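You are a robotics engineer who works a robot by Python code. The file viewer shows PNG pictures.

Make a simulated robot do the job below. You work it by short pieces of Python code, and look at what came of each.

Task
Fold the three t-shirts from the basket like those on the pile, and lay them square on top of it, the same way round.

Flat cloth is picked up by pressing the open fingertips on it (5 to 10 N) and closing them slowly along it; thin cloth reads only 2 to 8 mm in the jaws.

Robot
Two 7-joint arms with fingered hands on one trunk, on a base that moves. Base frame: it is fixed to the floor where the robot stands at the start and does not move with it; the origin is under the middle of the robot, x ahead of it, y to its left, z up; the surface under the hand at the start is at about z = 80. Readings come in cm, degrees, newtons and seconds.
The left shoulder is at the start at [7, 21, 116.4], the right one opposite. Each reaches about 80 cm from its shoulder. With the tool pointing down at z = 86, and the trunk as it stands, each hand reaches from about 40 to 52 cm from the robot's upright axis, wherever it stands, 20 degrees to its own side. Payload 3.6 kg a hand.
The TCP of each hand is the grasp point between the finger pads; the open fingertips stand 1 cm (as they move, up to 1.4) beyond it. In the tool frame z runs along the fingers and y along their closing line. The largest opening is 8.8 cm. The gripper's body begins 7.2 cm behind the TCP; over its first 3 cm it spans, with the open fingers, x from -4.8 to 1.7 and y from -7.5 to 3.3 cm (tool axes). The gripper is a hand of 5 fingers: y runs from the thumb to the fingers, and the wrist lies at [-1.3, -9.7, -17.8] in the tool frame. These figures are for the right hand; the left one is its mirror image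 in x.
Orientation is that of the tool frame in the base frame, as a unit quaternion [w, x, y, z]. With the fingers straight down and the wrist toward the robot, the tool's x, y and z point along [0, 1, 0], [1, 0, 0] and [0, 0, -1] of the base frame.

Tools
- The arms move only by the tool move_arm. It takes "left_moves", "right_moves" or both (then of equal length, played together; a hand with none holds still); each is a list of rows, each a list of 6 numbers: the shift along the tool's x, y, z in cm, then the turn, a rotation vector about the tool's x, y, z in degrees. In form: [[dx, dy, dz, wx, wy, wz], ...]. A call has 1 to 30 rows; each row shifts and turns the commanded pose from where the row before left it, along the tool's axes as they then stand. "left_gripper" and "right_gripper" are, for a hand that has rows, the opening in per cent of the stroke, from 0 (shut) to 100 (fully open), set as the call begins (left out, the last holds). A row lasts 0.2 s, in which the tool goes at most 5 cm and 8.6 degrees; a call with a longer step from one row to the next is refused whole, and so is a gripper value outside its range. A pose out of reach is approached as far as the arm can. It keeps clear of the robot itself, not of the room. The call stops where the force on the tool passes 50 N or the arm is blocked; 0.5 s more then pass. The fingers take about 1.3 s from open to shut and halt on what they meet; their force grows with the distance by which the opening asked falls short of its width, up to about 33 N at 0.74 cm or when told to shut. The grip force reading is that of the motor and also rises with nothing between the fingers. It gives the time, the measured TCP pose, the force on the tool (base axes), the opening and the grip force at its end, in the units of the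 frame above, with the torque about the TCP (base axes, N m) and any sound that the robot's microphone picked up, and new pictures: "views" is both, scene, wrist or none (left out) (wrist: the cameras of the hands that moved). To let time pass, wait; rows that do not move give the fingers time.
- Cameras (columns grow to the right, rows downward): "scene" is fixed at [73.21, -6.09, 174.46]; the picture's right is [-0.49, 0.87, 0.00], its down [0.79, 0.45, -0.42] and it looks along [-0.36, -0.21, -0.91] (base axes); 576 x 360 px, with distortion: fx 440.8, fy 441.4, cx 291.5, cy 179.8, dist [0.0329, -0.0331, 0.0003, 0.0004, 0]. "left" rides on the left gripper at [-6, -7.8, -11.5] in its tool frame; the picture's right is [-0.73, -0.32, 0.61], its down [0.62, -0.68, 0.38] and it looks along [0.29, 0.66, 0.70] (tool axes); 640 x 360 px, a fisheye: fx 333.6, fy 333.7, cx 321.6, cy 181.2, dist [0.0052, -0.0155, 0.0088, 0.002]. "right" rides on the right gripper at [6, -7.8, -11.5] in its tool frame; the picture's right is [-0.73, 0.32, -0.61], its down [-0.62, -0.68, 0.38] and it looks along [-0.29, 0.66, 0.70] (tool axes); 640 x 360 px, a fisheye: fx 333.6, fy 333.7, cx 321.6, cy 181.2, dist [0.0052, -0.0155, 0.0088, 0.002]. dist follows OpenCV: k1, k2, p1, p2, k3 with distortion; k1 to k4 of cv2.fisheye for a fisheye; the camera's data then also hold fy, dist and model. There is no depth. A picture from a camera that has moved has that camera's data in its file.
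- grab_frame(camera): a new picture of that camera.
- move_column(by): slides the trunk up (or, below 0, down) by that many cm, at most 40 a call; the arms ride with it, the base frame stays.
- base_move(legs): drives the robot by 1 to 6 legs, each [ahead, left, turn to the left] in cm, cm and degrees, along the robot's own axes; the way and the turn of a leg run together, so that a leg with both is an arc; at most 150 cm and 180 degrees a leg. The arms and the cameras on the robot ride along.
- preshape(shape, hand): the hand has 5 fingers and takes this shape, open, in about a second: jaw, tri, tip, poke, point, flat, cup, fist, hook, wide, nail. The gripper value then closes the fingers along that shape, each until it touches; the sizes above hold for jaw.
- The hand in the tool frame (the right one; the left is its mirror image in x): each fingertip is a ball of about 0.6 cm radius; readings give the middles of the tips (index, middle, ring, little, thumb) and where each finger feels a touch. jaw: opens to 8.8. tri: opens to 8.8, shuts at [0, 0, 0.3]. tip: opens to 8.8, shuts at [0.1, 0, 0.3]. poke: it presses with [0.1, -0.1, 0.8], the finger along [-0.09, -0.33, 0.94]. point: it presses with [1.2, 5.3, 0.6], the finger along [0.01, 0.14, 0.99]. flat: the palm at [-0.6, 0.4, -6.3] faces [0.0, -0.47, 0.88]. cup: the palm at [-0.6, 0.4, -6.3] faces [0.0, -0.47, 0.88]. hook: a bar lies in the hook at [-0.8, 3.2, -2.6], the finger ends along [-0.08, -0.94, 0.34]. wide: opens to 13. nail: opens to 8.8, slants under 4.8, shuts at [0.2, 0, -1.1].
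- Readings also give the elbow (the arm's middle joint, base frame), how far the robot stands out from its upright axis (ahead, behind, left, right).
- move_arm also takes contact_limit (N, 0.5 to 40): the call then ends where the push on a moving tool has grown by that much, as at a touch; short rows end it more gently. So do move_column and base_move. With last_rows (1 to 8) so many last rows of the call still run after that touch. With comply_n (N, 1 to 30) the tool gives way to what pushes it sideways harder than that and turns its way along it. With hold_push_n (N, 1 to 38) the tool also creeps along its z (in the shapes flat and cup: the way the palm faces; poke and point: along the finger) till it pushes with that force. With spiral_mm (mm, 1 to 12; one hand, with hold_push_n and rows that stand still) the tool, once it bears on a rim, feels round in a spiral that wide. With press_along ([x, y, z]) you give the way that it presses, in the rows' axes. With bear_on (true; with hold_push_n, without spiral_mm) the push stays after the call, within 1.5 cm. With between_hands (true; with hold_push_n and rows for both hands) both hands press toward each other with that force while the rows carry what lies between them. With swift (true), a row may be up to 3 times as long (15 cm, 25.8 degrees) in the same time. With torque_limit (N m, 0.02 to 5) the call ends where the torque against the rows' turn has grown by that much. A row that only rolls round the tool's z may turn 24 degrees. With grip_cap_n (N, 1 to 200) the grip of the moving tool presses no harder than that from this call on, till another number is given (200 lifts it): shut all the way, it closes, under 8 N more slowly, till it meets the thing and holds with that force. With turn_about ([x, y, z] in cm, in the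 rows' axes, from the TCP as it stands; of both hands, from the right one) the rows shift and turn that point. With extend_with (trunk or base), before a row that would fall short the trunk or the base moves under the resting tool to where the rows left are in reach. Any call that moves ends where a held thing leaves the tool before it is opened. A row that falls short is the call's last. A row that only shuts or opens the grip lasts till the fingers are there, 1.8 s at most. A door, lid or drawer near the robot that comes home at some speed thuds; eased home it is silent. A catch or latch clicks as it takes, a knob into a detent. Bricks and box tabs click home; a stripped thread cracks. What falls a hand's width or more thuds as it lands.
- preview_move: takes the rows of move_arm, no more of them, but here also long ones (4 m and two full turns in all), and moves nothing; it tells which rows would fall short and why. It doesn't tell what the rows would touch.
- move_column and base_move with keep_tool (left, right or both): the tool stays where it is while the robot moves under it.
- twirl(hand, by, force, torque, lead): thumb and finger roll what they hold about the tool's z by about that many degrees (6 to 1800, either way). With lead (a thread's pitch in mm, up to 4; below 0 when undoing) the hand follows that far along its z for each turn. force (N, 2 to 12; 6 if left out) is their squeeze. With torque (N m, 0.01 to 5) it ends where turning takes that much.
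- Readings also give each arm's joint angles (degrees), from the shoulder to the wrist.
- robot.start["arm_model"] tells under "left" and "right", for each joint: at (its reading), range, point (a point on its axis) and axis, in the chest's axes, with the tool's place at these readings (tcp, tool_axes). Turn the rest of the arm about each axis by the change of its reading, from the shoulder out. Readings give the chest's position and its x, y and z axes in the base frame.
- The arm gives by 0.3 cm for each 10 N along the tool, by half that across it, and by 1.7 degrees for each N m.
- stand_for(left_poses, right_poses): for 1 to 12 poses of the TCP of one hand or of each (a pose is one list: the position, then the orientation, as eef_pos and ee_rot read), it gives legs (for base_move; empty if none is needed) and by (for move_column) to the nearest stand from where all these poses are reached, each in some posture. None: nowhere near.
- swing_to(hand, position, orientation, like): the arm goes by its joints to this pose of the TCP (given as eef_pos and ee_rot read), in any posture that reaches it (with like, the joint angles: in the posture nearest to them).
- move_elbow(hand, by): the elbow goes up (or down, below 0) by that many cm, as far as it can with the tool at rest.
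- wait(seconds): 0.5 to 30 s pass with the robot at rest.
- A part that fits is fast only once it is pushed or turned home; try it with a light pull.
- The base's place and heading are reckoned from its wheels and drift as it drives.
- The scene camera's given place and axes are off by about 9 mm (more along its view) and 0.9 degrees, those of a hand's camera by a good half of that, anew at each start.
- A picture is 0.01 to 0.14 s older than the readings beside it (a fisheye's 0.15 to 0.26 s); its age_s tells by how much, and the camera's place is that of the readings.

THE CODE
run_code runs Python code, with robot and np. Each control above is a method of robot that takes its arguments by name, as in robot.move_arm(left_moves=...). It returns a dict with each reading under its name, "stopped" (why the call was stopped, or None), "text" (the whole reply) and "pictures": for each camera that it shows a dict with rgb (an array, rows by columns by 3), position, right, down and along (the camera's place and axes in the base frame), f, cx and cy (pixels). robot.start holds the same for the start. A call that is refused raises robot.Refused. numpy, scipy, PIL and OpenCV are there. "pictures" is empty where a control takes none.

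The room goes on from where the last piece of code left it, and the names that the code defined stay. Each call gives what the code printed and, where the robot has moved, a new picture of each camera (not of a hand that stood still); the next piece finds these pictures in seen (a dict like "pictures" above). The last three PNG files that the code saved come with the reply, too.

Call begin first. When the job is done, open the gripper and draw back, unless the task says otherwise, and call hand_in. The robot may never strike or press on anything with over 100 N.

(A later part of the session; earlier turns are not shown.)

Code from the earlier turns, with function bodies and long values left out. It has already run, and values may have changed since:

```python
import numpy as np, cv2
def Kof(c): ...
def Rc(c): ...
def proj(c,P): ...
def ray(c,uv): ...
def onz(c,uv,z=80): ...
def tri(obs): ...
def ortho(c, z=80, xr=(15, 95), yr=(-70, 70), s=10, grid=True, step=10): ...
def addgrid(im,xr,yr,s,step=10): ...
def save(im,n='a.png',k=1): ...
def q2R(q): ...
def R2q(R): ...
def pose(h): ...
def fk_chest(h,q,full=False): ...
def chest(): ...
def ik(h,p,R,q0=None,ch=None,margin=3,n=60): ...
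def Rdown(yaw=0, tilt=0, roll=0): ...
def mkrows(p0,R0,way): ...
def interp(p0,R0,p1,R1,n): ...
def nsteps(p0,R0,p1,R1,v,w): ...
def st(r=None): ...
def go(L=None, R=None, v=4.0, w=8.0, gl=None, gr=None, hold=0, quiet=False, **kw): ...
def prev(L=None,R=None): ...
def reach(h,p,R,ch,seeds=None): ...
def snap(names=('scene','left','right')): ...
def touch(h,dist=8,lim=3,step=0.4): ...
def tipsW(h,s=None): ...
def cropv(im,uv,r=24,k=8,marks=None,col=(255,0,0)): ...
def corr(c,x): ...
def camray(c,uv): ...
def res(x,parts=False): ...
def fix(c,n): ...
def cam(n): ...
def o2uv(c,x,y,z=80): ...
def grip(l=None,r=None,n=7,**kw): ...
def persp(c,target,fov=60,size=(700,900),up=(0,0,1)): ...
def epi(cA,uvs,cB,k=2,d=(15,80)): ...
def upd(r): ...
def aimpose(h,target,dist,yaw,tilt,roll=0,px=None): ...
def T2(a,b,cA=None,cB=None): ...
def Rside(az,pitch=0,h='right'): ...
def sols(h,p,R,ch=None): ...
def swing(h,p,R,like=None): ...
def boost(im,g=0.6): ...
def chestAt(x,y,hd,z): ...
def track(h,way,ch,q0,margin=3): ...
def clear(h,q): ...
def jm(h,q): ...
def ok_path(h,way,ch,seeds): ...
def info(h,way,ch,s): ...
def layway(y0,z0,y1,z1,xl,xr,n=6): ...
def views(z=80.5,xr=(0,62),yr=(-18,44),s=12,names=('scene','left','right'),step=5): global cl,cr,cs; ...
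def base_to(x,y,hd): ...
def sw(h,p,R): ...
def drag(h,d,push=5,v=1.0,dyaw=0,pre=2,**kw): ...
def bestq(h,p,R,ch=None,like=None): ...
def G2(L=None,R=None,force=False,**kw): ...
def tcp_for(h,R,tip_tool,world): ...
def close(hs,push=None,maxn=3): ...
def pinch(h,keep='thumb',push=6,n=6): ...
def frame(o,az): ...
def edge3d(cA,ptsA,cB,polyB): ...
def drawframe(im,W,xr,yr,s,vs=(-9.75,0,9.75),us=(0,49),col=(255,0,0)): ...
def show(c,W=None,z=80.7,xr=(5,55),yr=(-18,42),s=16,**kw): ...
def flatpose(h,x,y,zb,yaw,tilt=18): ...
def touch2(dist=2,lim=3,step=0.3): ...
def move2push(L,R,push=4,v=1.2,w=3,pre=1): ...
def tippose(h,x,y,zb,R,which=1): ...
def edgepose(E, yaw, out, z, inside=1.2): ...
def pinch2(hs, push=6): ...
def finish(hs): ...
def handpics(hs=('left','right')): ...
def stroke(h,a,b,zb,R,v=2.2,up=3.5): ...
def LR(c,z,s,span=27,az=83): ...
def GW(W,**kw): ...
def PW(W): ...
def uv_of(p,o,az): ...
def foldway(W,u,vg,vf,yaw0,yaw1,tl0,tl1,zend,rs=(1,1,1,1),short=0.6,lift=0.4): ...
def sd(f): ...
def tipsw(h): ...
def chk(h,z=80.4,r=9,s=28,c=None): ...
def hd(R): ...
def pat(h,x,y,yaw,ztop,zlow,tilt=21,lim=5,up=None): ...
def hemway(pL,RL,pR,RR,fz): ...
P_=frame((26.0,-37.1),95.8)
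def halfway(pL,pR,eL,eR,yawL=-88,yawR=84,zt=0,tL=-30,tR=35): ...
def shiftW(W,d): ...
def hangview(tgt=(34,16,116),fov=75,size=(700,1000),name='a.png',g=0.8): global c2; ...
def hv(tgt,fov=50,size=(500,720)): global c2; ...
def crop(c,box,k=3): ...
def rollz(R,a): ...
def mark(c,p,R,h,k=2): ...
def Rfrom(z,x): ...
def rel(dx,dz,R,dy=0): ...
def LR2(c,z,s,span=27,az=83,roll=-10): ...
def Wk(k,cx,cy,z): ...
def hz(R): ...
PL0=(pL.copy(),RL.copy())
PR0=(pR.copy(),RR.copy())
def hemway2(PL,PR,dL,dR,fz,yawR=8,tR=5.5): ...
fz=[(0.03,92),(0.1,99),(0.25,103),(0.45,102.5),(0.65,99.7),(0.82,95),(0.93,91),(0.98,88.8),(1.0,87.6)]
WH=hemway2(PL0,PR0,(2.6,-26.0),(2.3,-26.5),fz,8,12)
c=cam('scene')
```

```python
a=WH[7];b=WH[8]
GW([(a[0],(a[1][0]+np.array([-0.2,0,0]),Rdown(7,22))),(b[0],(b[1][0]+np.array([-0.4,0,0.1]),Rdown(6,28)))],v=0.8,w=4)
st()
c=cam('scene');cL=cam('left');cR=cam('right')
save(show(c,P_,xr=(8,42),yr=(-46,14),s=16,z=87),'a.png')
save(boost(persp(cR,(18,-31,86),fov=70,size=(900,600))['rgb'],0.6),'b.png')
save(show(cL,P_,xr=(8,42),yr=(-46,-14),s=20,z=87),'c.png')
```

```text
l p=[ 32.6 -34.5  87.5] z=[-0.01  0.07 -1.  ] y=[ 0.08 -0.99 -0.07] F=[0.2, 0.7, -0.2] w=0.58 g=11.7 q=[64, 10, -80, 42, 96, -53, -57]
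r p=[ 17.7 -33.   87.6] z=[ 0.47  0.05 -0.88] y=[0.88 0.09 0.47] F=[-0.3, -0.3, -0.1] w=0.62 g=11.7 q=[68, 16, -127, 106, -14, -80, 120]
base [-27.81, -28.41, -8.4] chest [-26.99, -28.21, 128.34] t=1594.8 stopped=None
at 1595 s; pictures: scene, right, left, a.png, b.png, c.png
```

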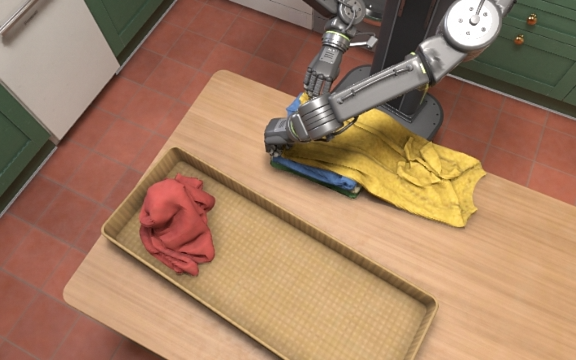

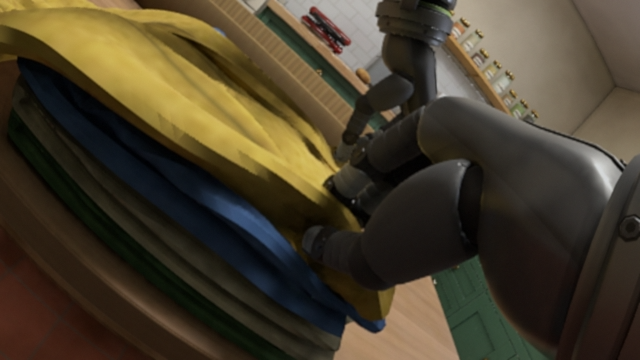

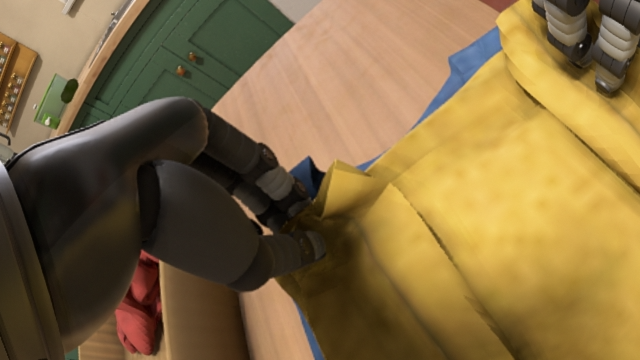

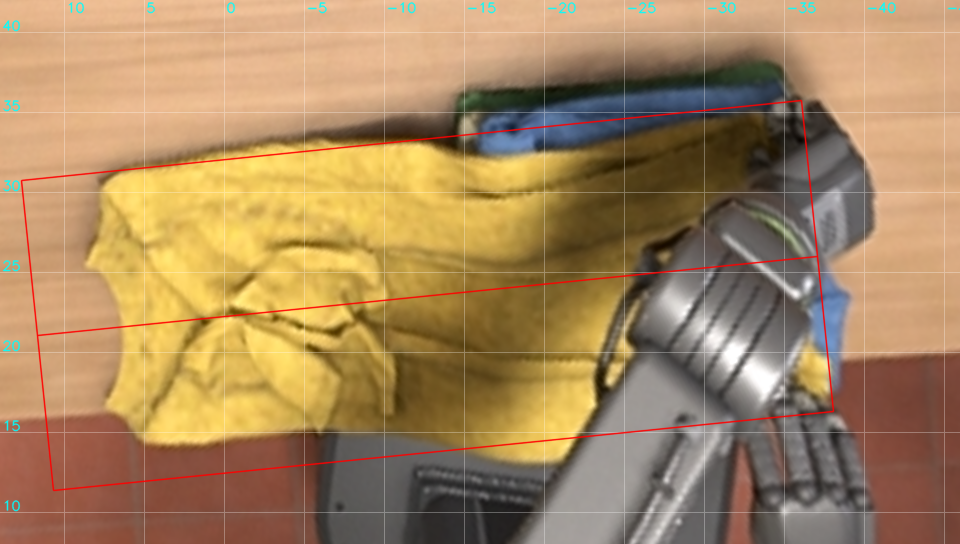

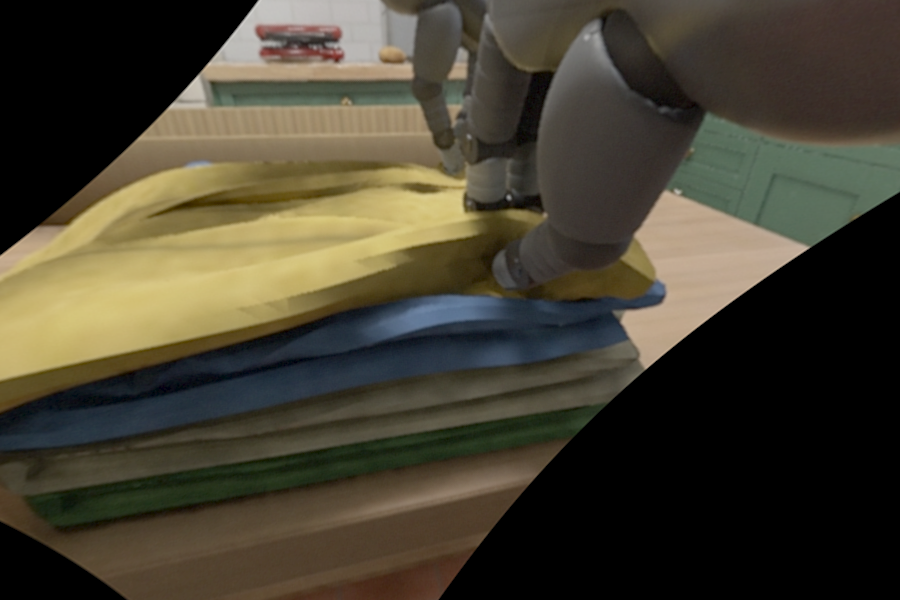

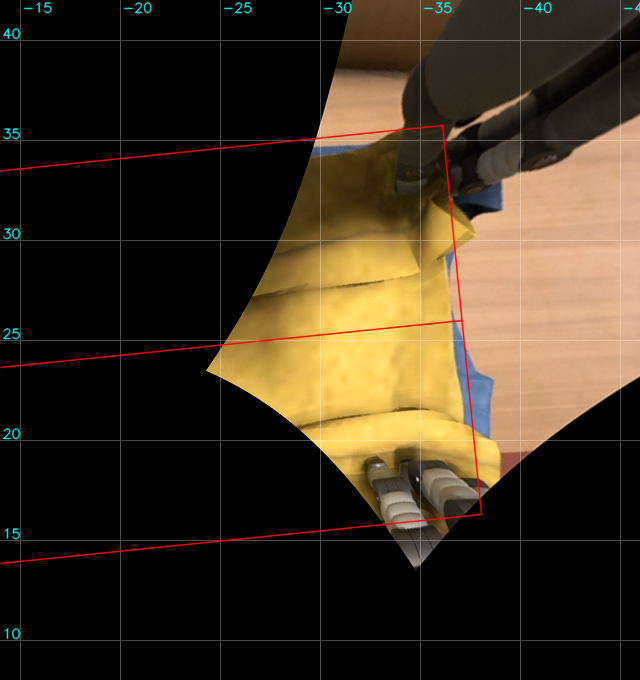

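```python
grip(40,30)
pL,RL=pose('left');pR,RR=pose('right')
G2(L=(pL+np.array([0,-0.3,2.0]),RL),R=(pR+np.array([-1.6,0,0.8]),RR),v=0.7,force=True)
upd(robot.move_column(by=7)); st()
base_to(-22,-14,8)
st()
c=cam('scene'); save(c['rgb'][60:330,240:556],'a.png',3)
```

```text
l p=[ 32.7 -34.8  96.5] z=[-0.01  0.07 -1.  ] y=[ 0.08 -0.99 -0.07] F=[0.2, 0.1, -0.3] w=3.57 g=0.1 q=[66, 12, -82, 47, 97, -53, -53]
r p=[ 16.  -33.   95.3] z=[ 0.47  0.05 -0.88] y=[0.88 0.09 0.47] F=[-0.8, -0.6, 0.7] w=2.83 g=0.0 q=[59, 22, -118, 110, -20, -81, 110]
base [-27.81, -28.41, -8.4] chest [-26.99, -28.18, 135.4] t=1600.3 stopped=None
l p=[37.8 -3.6 96.7] z=[-0.02  0.07 -1.  ] y=[ 0.36 -0.93 -0.07] F=[1.0, -0.1, -0.5] w=3.57 g=0.0 q=[66, 12, -82, 47, 97, -53, -53]
r p=[21.5 -6.7 95.4] z=[ 0.43  0.18 -0.88] y=[0.82 0.33 0.47] F=[0.2, -0.1, -0.9] w=2.83 g=0.1 q=[60, 22, -118, 110, -20, -81, 110]
base [-21.76, -14.57, 7.8] chest [-21.39, -14.1, 135.44] t=1602.5 stopped=None
at 1602 s; pictures: scene, right, left, a.png
```

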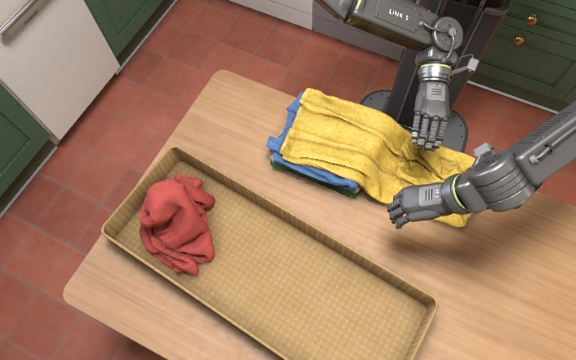

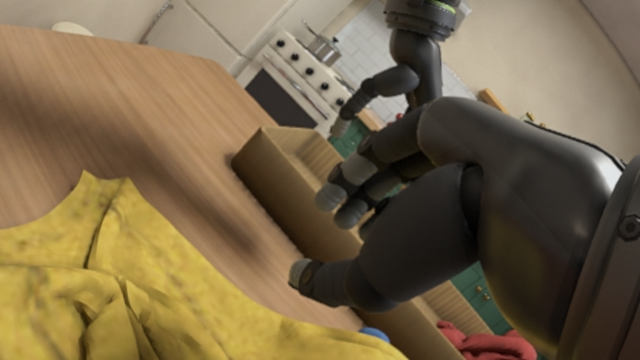

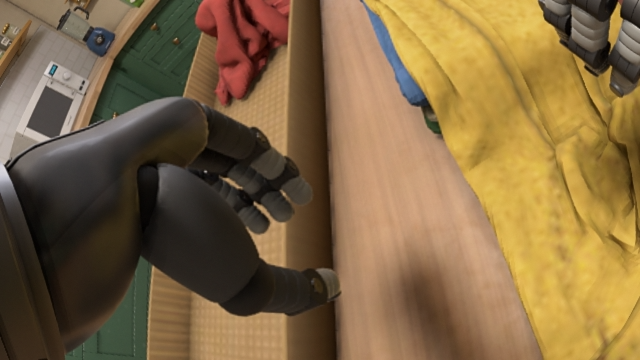

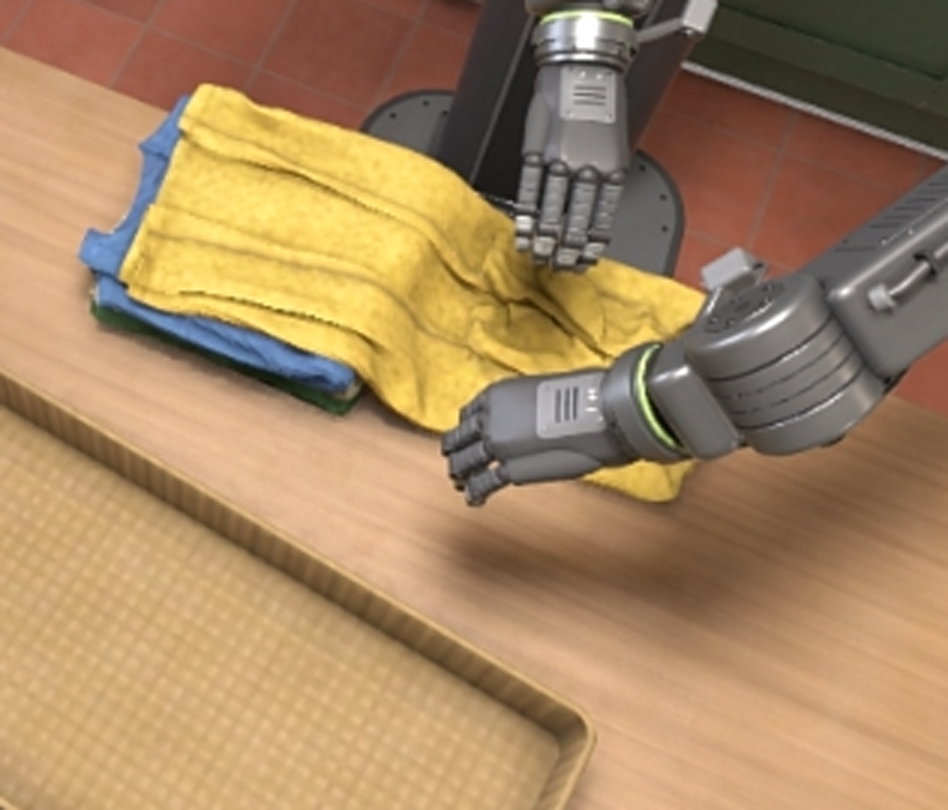

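```python
G2(L=(np.array([30,20,97.]),Rdown(-75,0)),v=4,gl=60)
G2(L=(np.array([17,16,95.]),Rdown(-80,3)),R=(np.array([30,-4,96.]),Rdown(70,3)),v=4,gr=60)
upd(robot.move_column(by=-7,keep_tool='both')); st()
c=cam('scene');cL=cam('left');cR=cam('right')
save(show(c,P_,xr=(8,42),yr=(-46,14),s=16,z=87.3),'a.png')
save(show(cL,P_,xr=(8,42),yr=(-26,14),s=20,z=81.3),'b.png')
save(show(cR,P_,xr=(8,42),yr=(-26,14),s=20,z=81.3),'c.png')
```

```text
l p=[16.9 15.9 95.1] z=[ 0.01 -0.06 -1.  ] y=[ 0.18 -0.98  0.06] F=[0.1, -0.6, 0.4] w=5.18 g=0.1 q=[51, 69, -72, 103, 111, -56, -70]
r p=[30.  -4.1 96.1] z=[ 0.02  0.05 -1.  ] y=[0.34 0.94 0.05] F=[0.5, -0.4, 0.2] w=5.08 g=0.0 q=[106, 8, -144, 91, 55, -1, 60]
base [-21.76, -14.57, 7.8] chest [-21.32, -13.88, 128.28] t=1608.4 stopped=None
at 1608 s; pictures: scene, right, left, a.png, b.png, c.png
```

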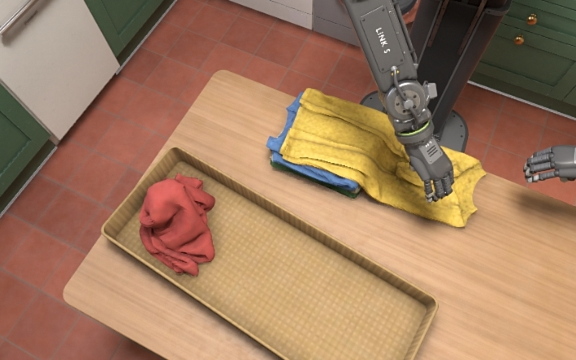

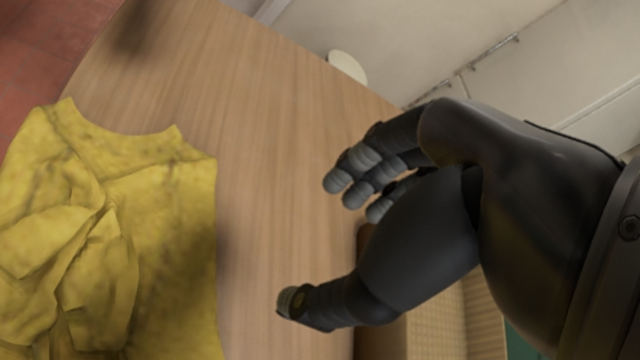

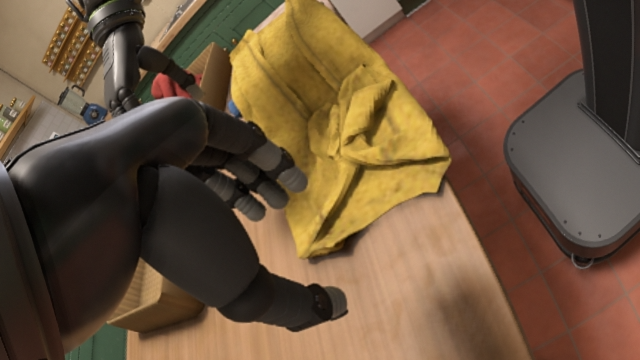

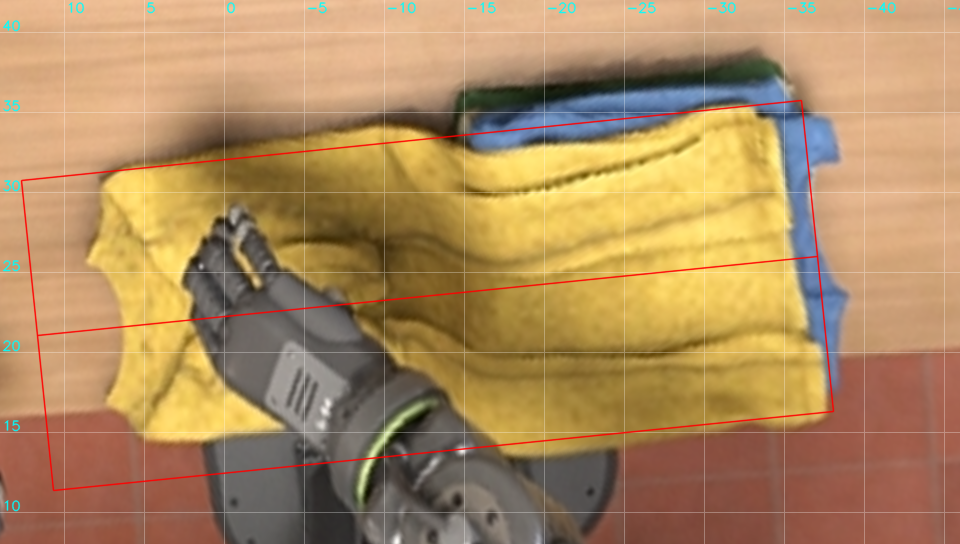

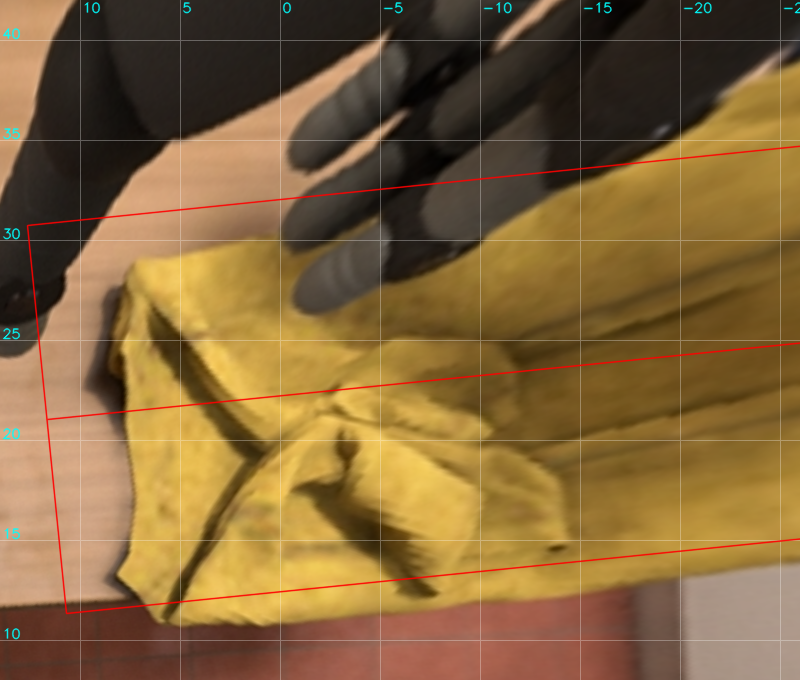

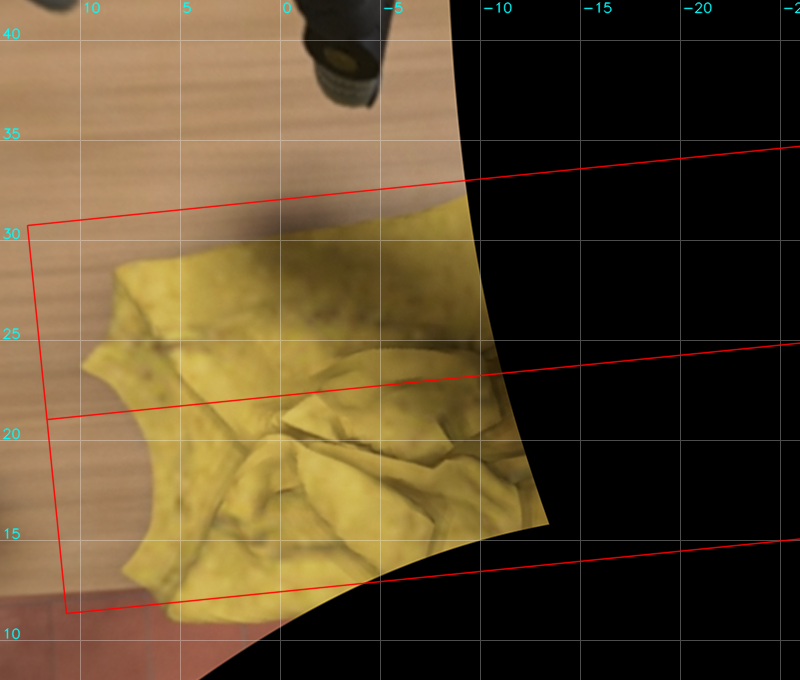

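```python
RL=Rdown(-86,5.0);RR=Rdown(86,-3.0)
pL=np.array([13.9,5.9,84.5]);pR=np.array([26.5,7.0,84.5])
print(prev(L=(pL,RL),R=(pR,RR))[:150])
G2(L=(pL+np.array([0,1,5]),RL),R=(pR+np.array([0,0,5]),RR),v=3.5,gl=62,gr=55)
G2(L=(pL,RL),R=(pR,RR),v=2)
save(np.hstack([chk('left',z=81.3),chk('right',z=81.3)]),'a.png')
st()
for w in halfway(np.array([13.9,3.7,81.3]),np.array([26.5,5.4,81.3]),np.array([20.9,-35.7,89.3]),np.array([33.5,-34.8,89.1]),zt=2): print(np.round(w[0][0],1),np.round(w[0][1][:,2],2),np.round(w[1][0],1),np.round(w[1][1][:,2],2))
```

```text
every row is in reach
left fingertips at the last pose, as now bent (base frame): [[13.6, 2.7, 84.4], [15.0, 2.8, 84.3], [16.4, 2.8, 84.7], [17.6, 2.8
l p=[13.8  5.7 84.6] z=[ 0.01 -0.09 -1.  ] y=[ 0.07 -0.99  0.09] F=[-0.1, 0.1, 0.1] w=5.29 g=0.2 q=[42, 55, -79, 101, 99, -43, -69]
r p=[26.5  7.1 84.4] z=[-0.   -0.05 -1.  ] y=[ 0.07  1.   -0.05] F=[-0.2, 0.4, 0.1] w=4.78 g=0.0 q=[82, -13, -142, 52, -22, 18, 125]
base [-21.76, -14.57, 7.8] chest [-21.47, -13.75, 128.35] t=1612.3 stopped=None
[14.2  1.7 85.5] [-0.    0.05 -1.  ] [26.8  3.4 85.5] [ 0.01  0.06 -1.  ]
[15.1 -3.  91.1] [-0.01  0.16 -0.99] [27.7 -1.4 91.1] [ 0.02  0.18 -0.98]
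[16.  -8.1 95.3] [-0.01  0.28 -0.96] [28.6 -6.7 95.3] [ 0.03  0.33 -0.94]
[ 18.9 -24.7  95.7] [-0.02  0.43 -0.9 ] [ 31.5 -23.5  95.7] [ 0.05  0.49 -0.87]
[ 19.9 -30.2  93.3] [-0.02  0.48 -0.88] [ 32.5 -29.2  93.3] [ 0.06  0.55 -0.84]
[ 20.6 -34.1  90.6] [-0.02  0.5  -0.87] [ 33.2 -33.2  90.6] [ 0.06  0.57 -0.82]
[ 20.9 -35.7  89.2] [-0.02  0.5  -0.87] [ 33.5 -34.8  89.2] [ 0.06  0.57 -0.82]
at 1612 s; pictures: scene, right, left, a.png
```

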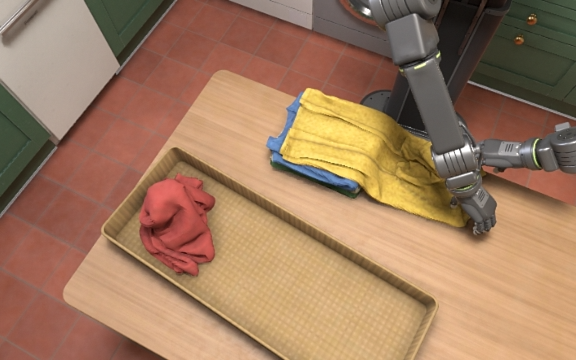

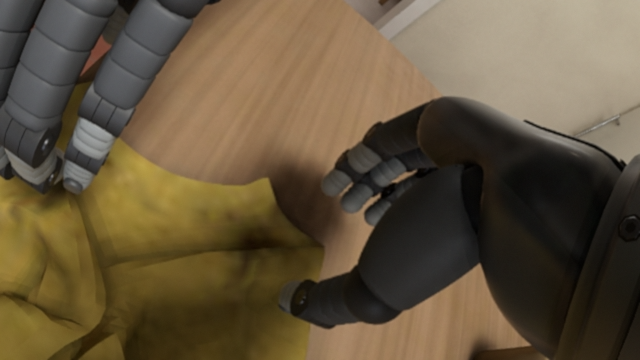

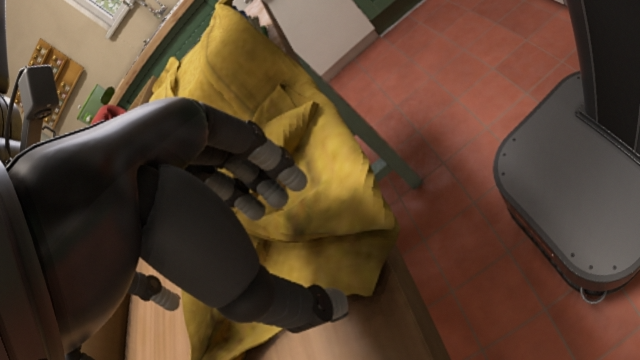

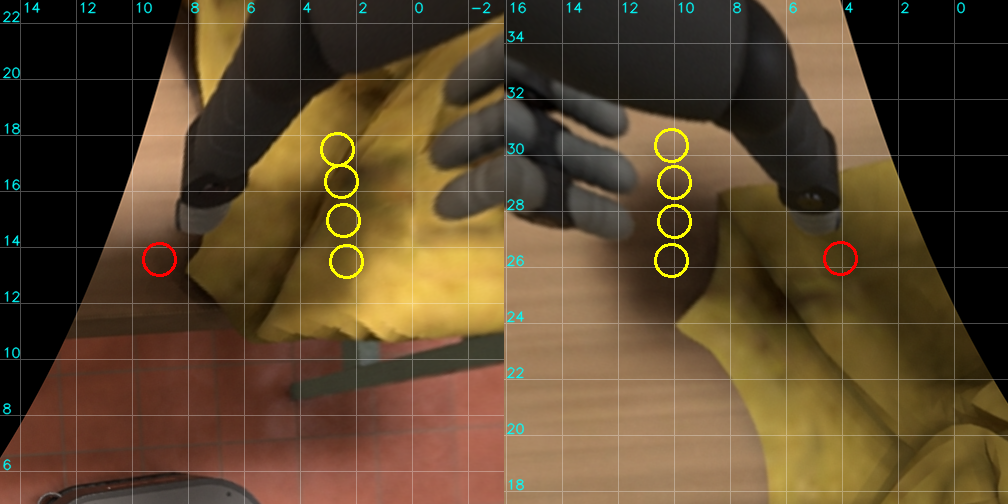

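```python
G2(R=(np.array([26.6,6.8,82.5]),RR),v=1.5)
touch('right',dist=2.5,step=0.3)
pinch2({'right':'thumb'})
finish(['right'])
st()
pR,RR=pose('right')
G2(R=(pR+np.array([0.3,0,0.8]),RR),v=0.6)
G2(R=(pR+np.array([2.6,0.2,0.8]),RR),v=0.7)
st()
save(np.hstack([chk('left',z=81.3),handpics(['right'])[:0].reshape(0,0,3) if False else chk('right',z=81.3)]),'a.png')
save(handpics(),'b.png',2)
```

```text
l p=[13.7  5.6 84.6] z=[ 0.01 -0.09 -1.  ] y=[ 0.07 -0.99  0.09] F=[-0.1, -0.2, 0.1] w=5.29 g=0.1 q=[42, 55, -79, 101, 99, -43, -69]
r p=[26.6  5.  81.1] z=[-0.   -0.05 -1.  ] y=[ 0.07  1.   -0.05] F=[0.5, 0.0, 2.0] w=0.71 g=12.4 q=[74, -9, -135, 49, -35, 19, 128]
base [-21.76, -14.57, 7.8] chest [-21.5, -13.78, 128.34] t=1618.4 stopped=None
l p=[13.7  5.6 84.6] z=[ 0.01 -0.09 -1.  ] y=[ 0.07 -0.99  0.09] F=[0.3, 0.1, 0.5] w=5.29 g=0.0 q=[42, 55, -79, 102, 99, -43, -69]
r p=[29.4  5.1 82.2] z=[-0.   -0.05 -1.  ] y=[ 0.07  1.   -0.05] F=[0.6, 0.3, -0.3] w=0.69 g=11.4 q=[70, -9, -124, 39, -45, 29, 126]
base [-21.76, -14.57, 7.8] chest [-21.28, -13.82, 128.18] t=1620.5 stopped=None
at 1621 s; pictures: scene, right, a.png, b.png
```

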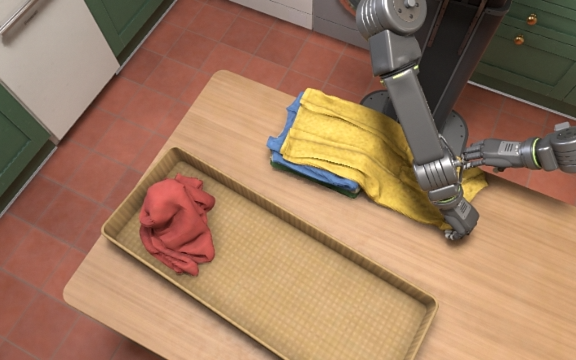

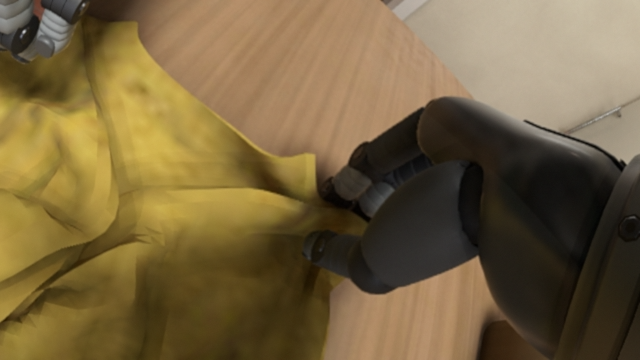

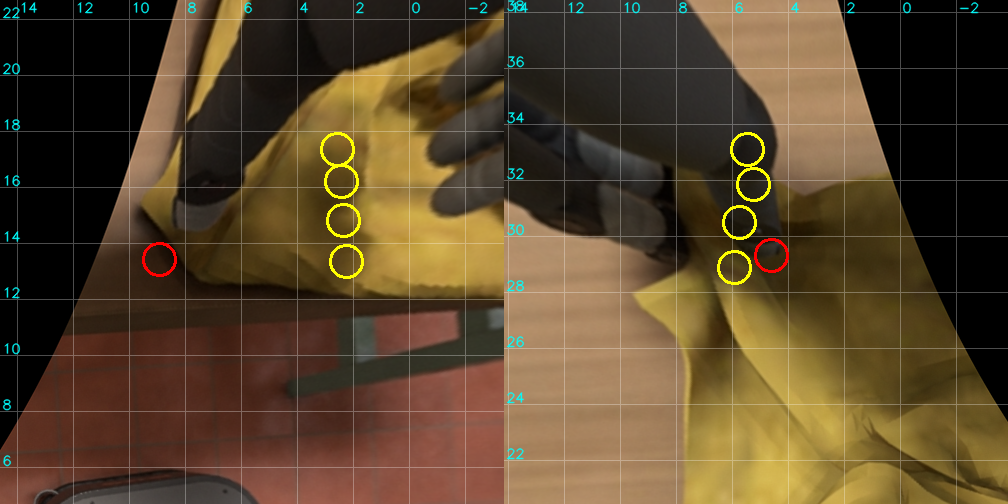

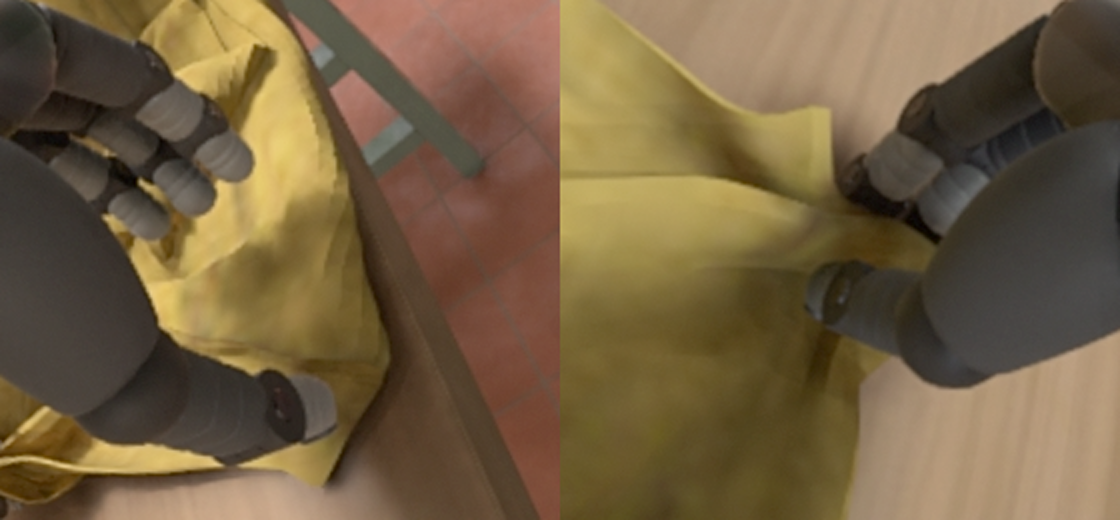

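```python
G2(L=(np.array([14.4,7.0,84.0]),RL),v=1.5,gl=56,hold=2)
a=chk('left',z=81.2)
G2(L=(np.array([14.4,7.0,82.4]),RL),v=1.2)
touch('left',dist=2.5,step=0.3)
pinch2({'left':'fingers'})
finish(['left'])
st()
pL,RL=pose('left');pR,RR=pose('right')
HL0=pL.copy();HR0=pR.copy()
G2(L=(pL+np.array([0,-0.5,3.2]),RL),R=(pR+np.array([0,-0.5,2.4]),RR),v=0.8)
st()
save(a,'a.png')
save(handpics(),'b.png',2)
```

```text
l p=[14.7  5.5 81.2] z=[ 0.   -0.09 -1.  ] y=[ 0.07 -0.99  0.09] F=[0.1, -1.5, 3.8] w=0.80 g=11.7 q=[40, 50, -78, 94, 100, -43, -74]
r p=[29.4  5.1 82.2] z=[-0.   -0.05 -1.  ] y=[ 0.07  1.   -0.05] F=[-0.2, 0.5, 0.3] w=0.69 g=12.2 q=[70, -9, -124, 39, -45, 29, 126]
base [-21.76, -14.58, 7.8] chest [-21.32, -13.87, 128.18] t=1626.6 stopped=None
l p=[14.5  5.  84.4] z=[ 0.   -0.08 -1.  ] y=[ 0.07 -0.99  0.08] F=[-0.3, 0.0, -1.0] w=0.68 g=12.5 q=[42, 53, -78, 100, 97, -44, -67]
r p=[29.4  4.6 84.4] z=[-0.   -0.05 -1.  ] y=[ 0.07  1.   -0.05] F=[-0.8, -1.1, 0.0] w=0.69 g=11.6 q=[74, -5, -121, 48, -55, 28, 136]
base [-21.76, -14.57, 7.8] chest [-21.39, -13.84, 128.27] t=1628.3 stopped=None
at 1629 s; pictures: scene, right, left, a.png, b.png
```

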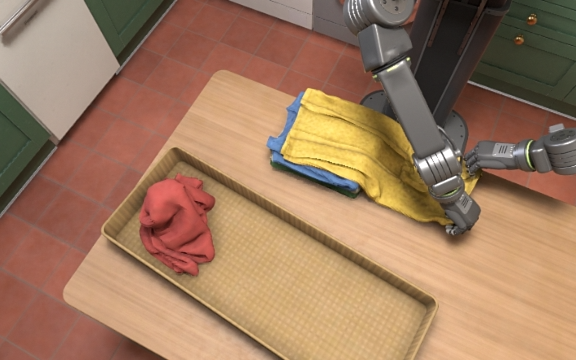

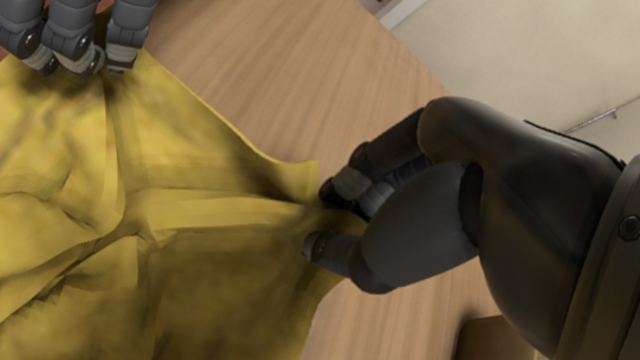

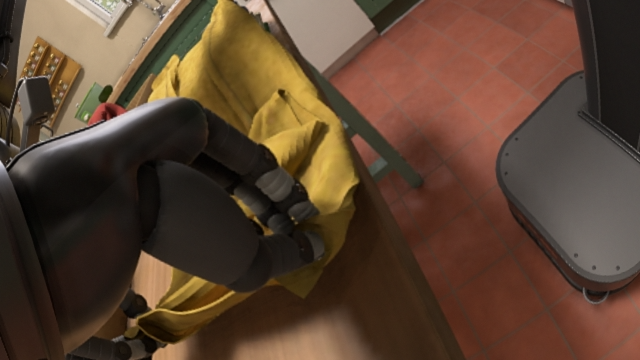

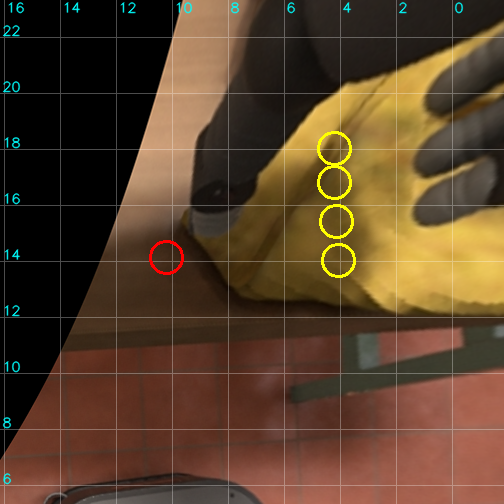

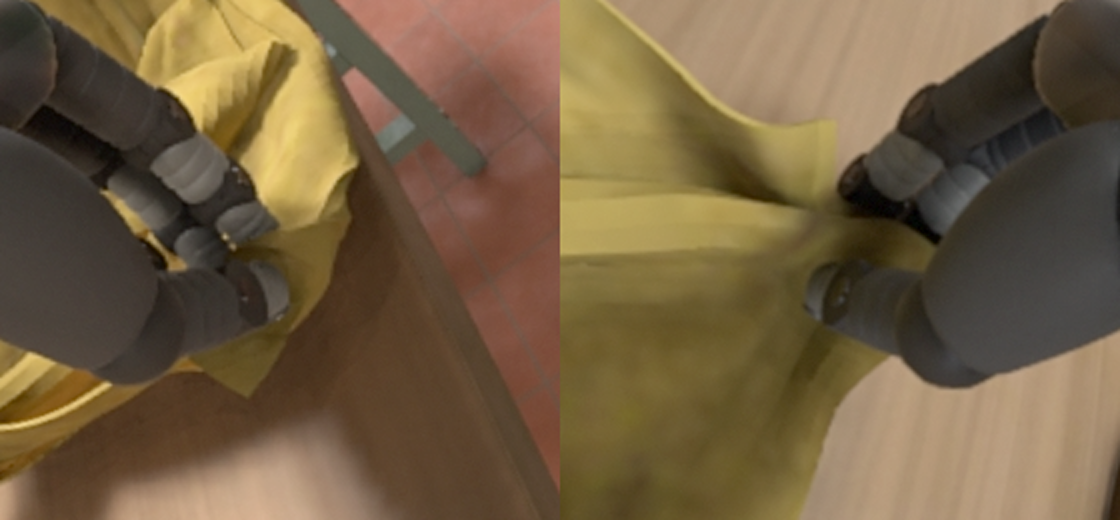

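```python
G2(L=(HL0+np.array([0,0.2,0.4]),RL),R=(HR0+np.array([0,0,-0.3]),RR),v=0.8)
grip(52,None)
pL,RL=pose('left')
G2(L=(pL+np.array([0,0,3.3]),RL),v=1.2)
RL=Rdown(-68,7)
G2(L=(np.array([13.6,6.2,84.3]),RL),v=1.5)
save(boost(chk('left',z=81.2),0.7),'a.png')
cL=cam('left')
save(boost(persp(cL,(14,6,81),fov=50,size=(900,700))['rgb'],0.6),'b.png')
```

```text
at 1635 s; pictures: scene, right, left, a.png, b.png
```

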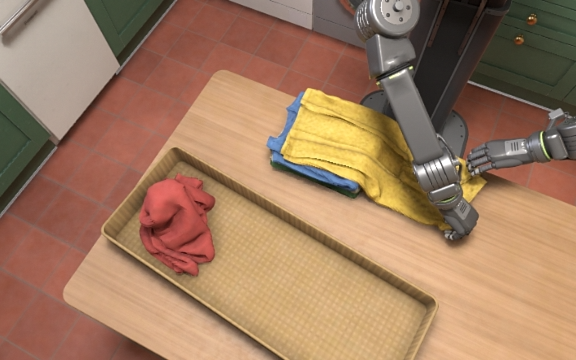

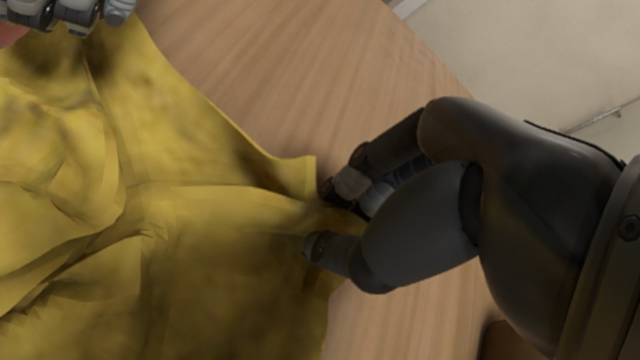

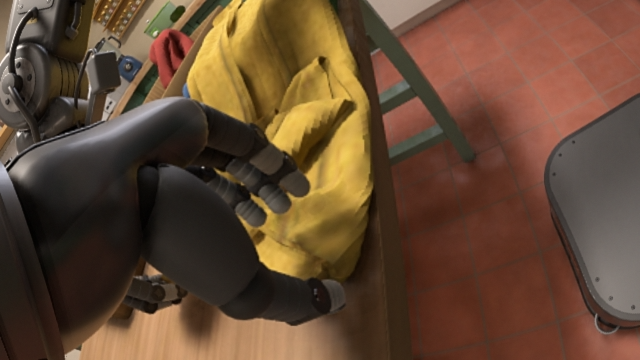

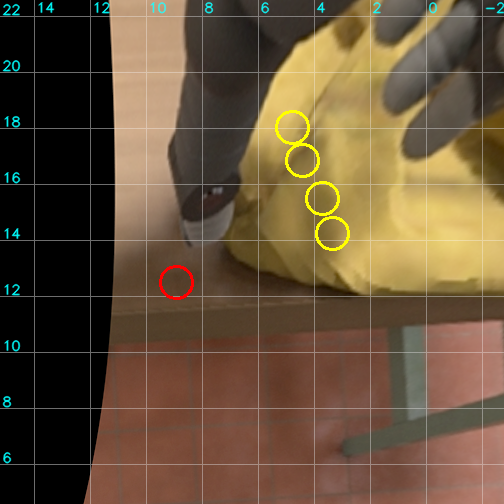

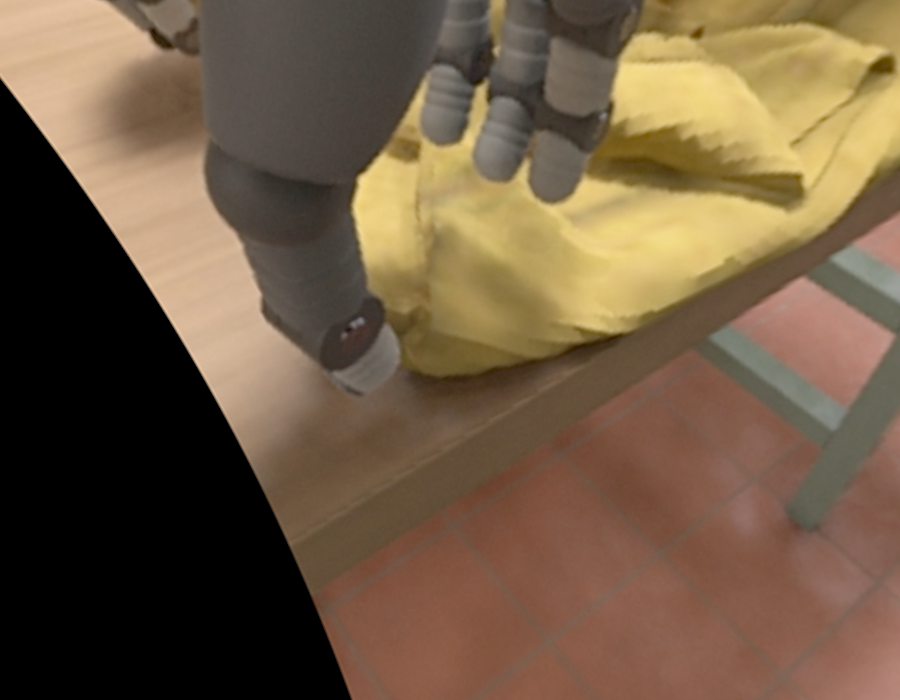

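```python
G2(L=(np.array([14.1,5.8,82.5]),RL),v=1.2)
touch('left',dist=2.5,step=0.3)
pinch2({'left':'fingers'})
finish(['left'])
st()
pL,RL=pose('left');pR,RR=pose('right')
HL0=pL.copy()
G2(L=(pL+np.array([0,-0.5,3.2]),RL),R=(pR+np.array([0,-0.5,2.6]),RR),v=0.8)
st()
save(handpics(),'b.png',2)
```

```text
l p=[14.7  4.5 81.3] z=[ 0.05 -0.11 -0.99] y=[ 0.37 -0.92  0.12] F=[-0.7, -0.4, -0.7] w=0.53 g=12.0 q=[36, 54, -79, 101, 86, -27, -49]
r p=[29.3  5.2 82.1] z=[-0.   -0.05 -1.  ] y=[ 0.07  1.   -0.05] F=[0.1, -0.1, -0.4] w=0.69 g=12.2 q=[66, -7, -112, 38, -62, 32, 131]
base [-21.76, -14.57, 7.8] chest [-21.32, -13.81, 128.31] t=1640.3 stopped=None
l p=[14.5  4.  84.6] z=[ 0.04 -0.11 -0.99] y=[ 0.37 -0.92  0.12] F=[0.4, -0.5, 0.5] w=0.36 g=11.9 q=[38, 56, -78, 107, 82, -30, -41]
r p=[29.4  4.6 84.6] z=[-0.   -0.05 -1.  ] y=[ 0.07  1.   -0.05] F=[0.8, 0.3, -0.3] w=0.69 g=12.0 q=[69, -2, -108, 48, -73, 33, 141]
base [-21.76, -14.57, 7.8] chest [-21.38, -13.74, 128.41] t=1642.2 stopped=None
at 1642 s; pictures: scene, right, left, b.png
```

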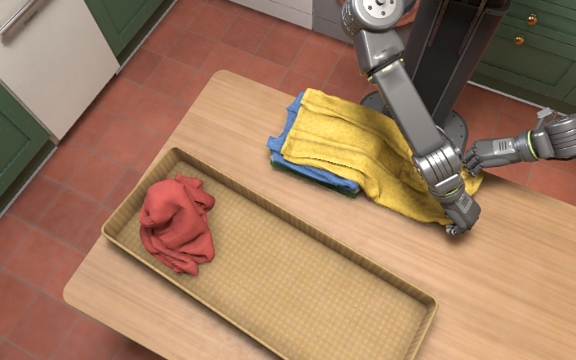

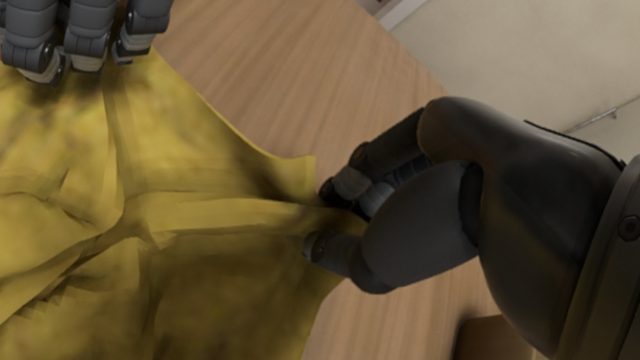

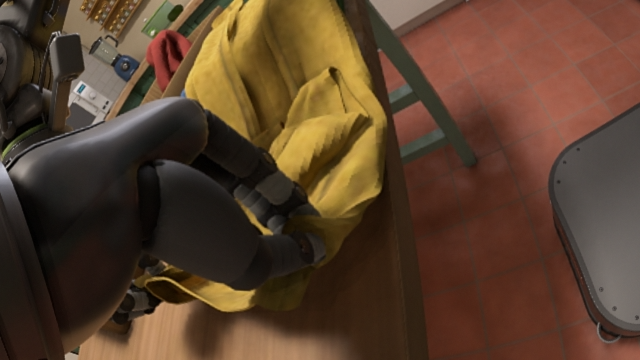

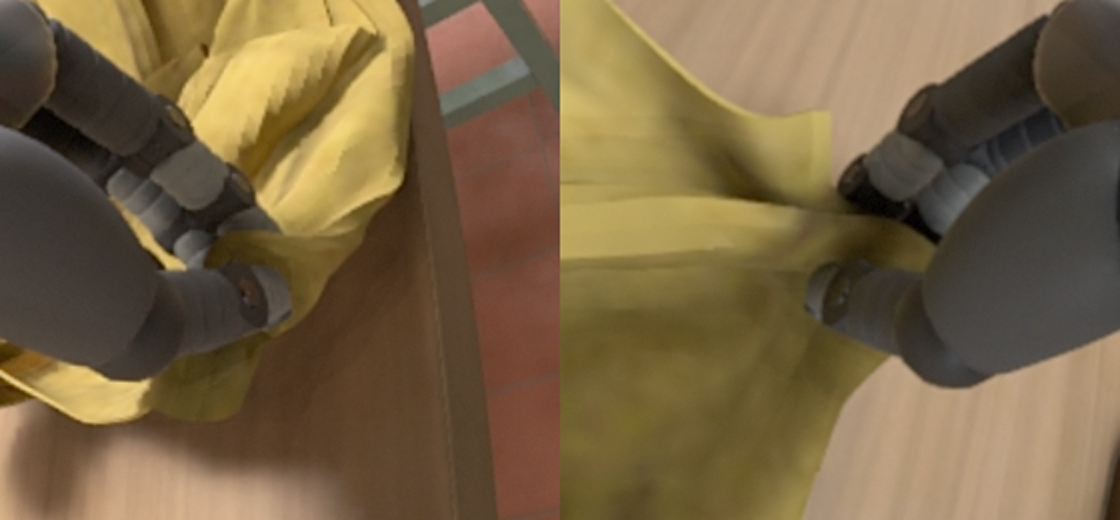

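```python
pL,RL=pose('left');pR,RR=pose('right')
G2(L=(pL+np.array([0.3,-2.5,5]),Rdown(-78,-3)),R=(pR+np.array([0.3,-2.5,5]),Rdown(85,6)),v=1.2,w=4)
st()
cL=cam('left');cR=cam('right');c=cam('scene')
pL,RL=pose('left')
save(boost(persp(cL,pL+np.array([1,1,-1]),fov=45,size=(900,700))['rgb'],0.55),'a.png')
save(boost(persp(cR,pL+np.array([3,1,-1]),fov=55,size=(900,700))['rgb'],0.7),'b.png')
save(c['rgb'][110:230,410:540],'c.png',7)
```

```text
l p=[15.   1.5 89.6] z=[-0.01  0.05 -1.  ] y=[ 0.21 -0.98 -0.05] F=[0.0, -0.4, 0.3] w=0.36 g=11.7 q=[48, 51, -79, 114, 74, -49, -31]
r p=[29.6  2.1 89.7] z=[ 0.01  0.11 -0.99] y=[0.08 0.99 0.11] F=[-0.3, -0.1, -1.0] w=0.64 g=12.1 q=[72, 12, -105, 68, -76, 27, 146]
base [-21.76, -14.57, 7.8] chest [-21.35, -13.79, 128.41] t=1644.5 stopped=None
at 1644 s; pictures: scene, right, left, a.png, b.png, c.png
```

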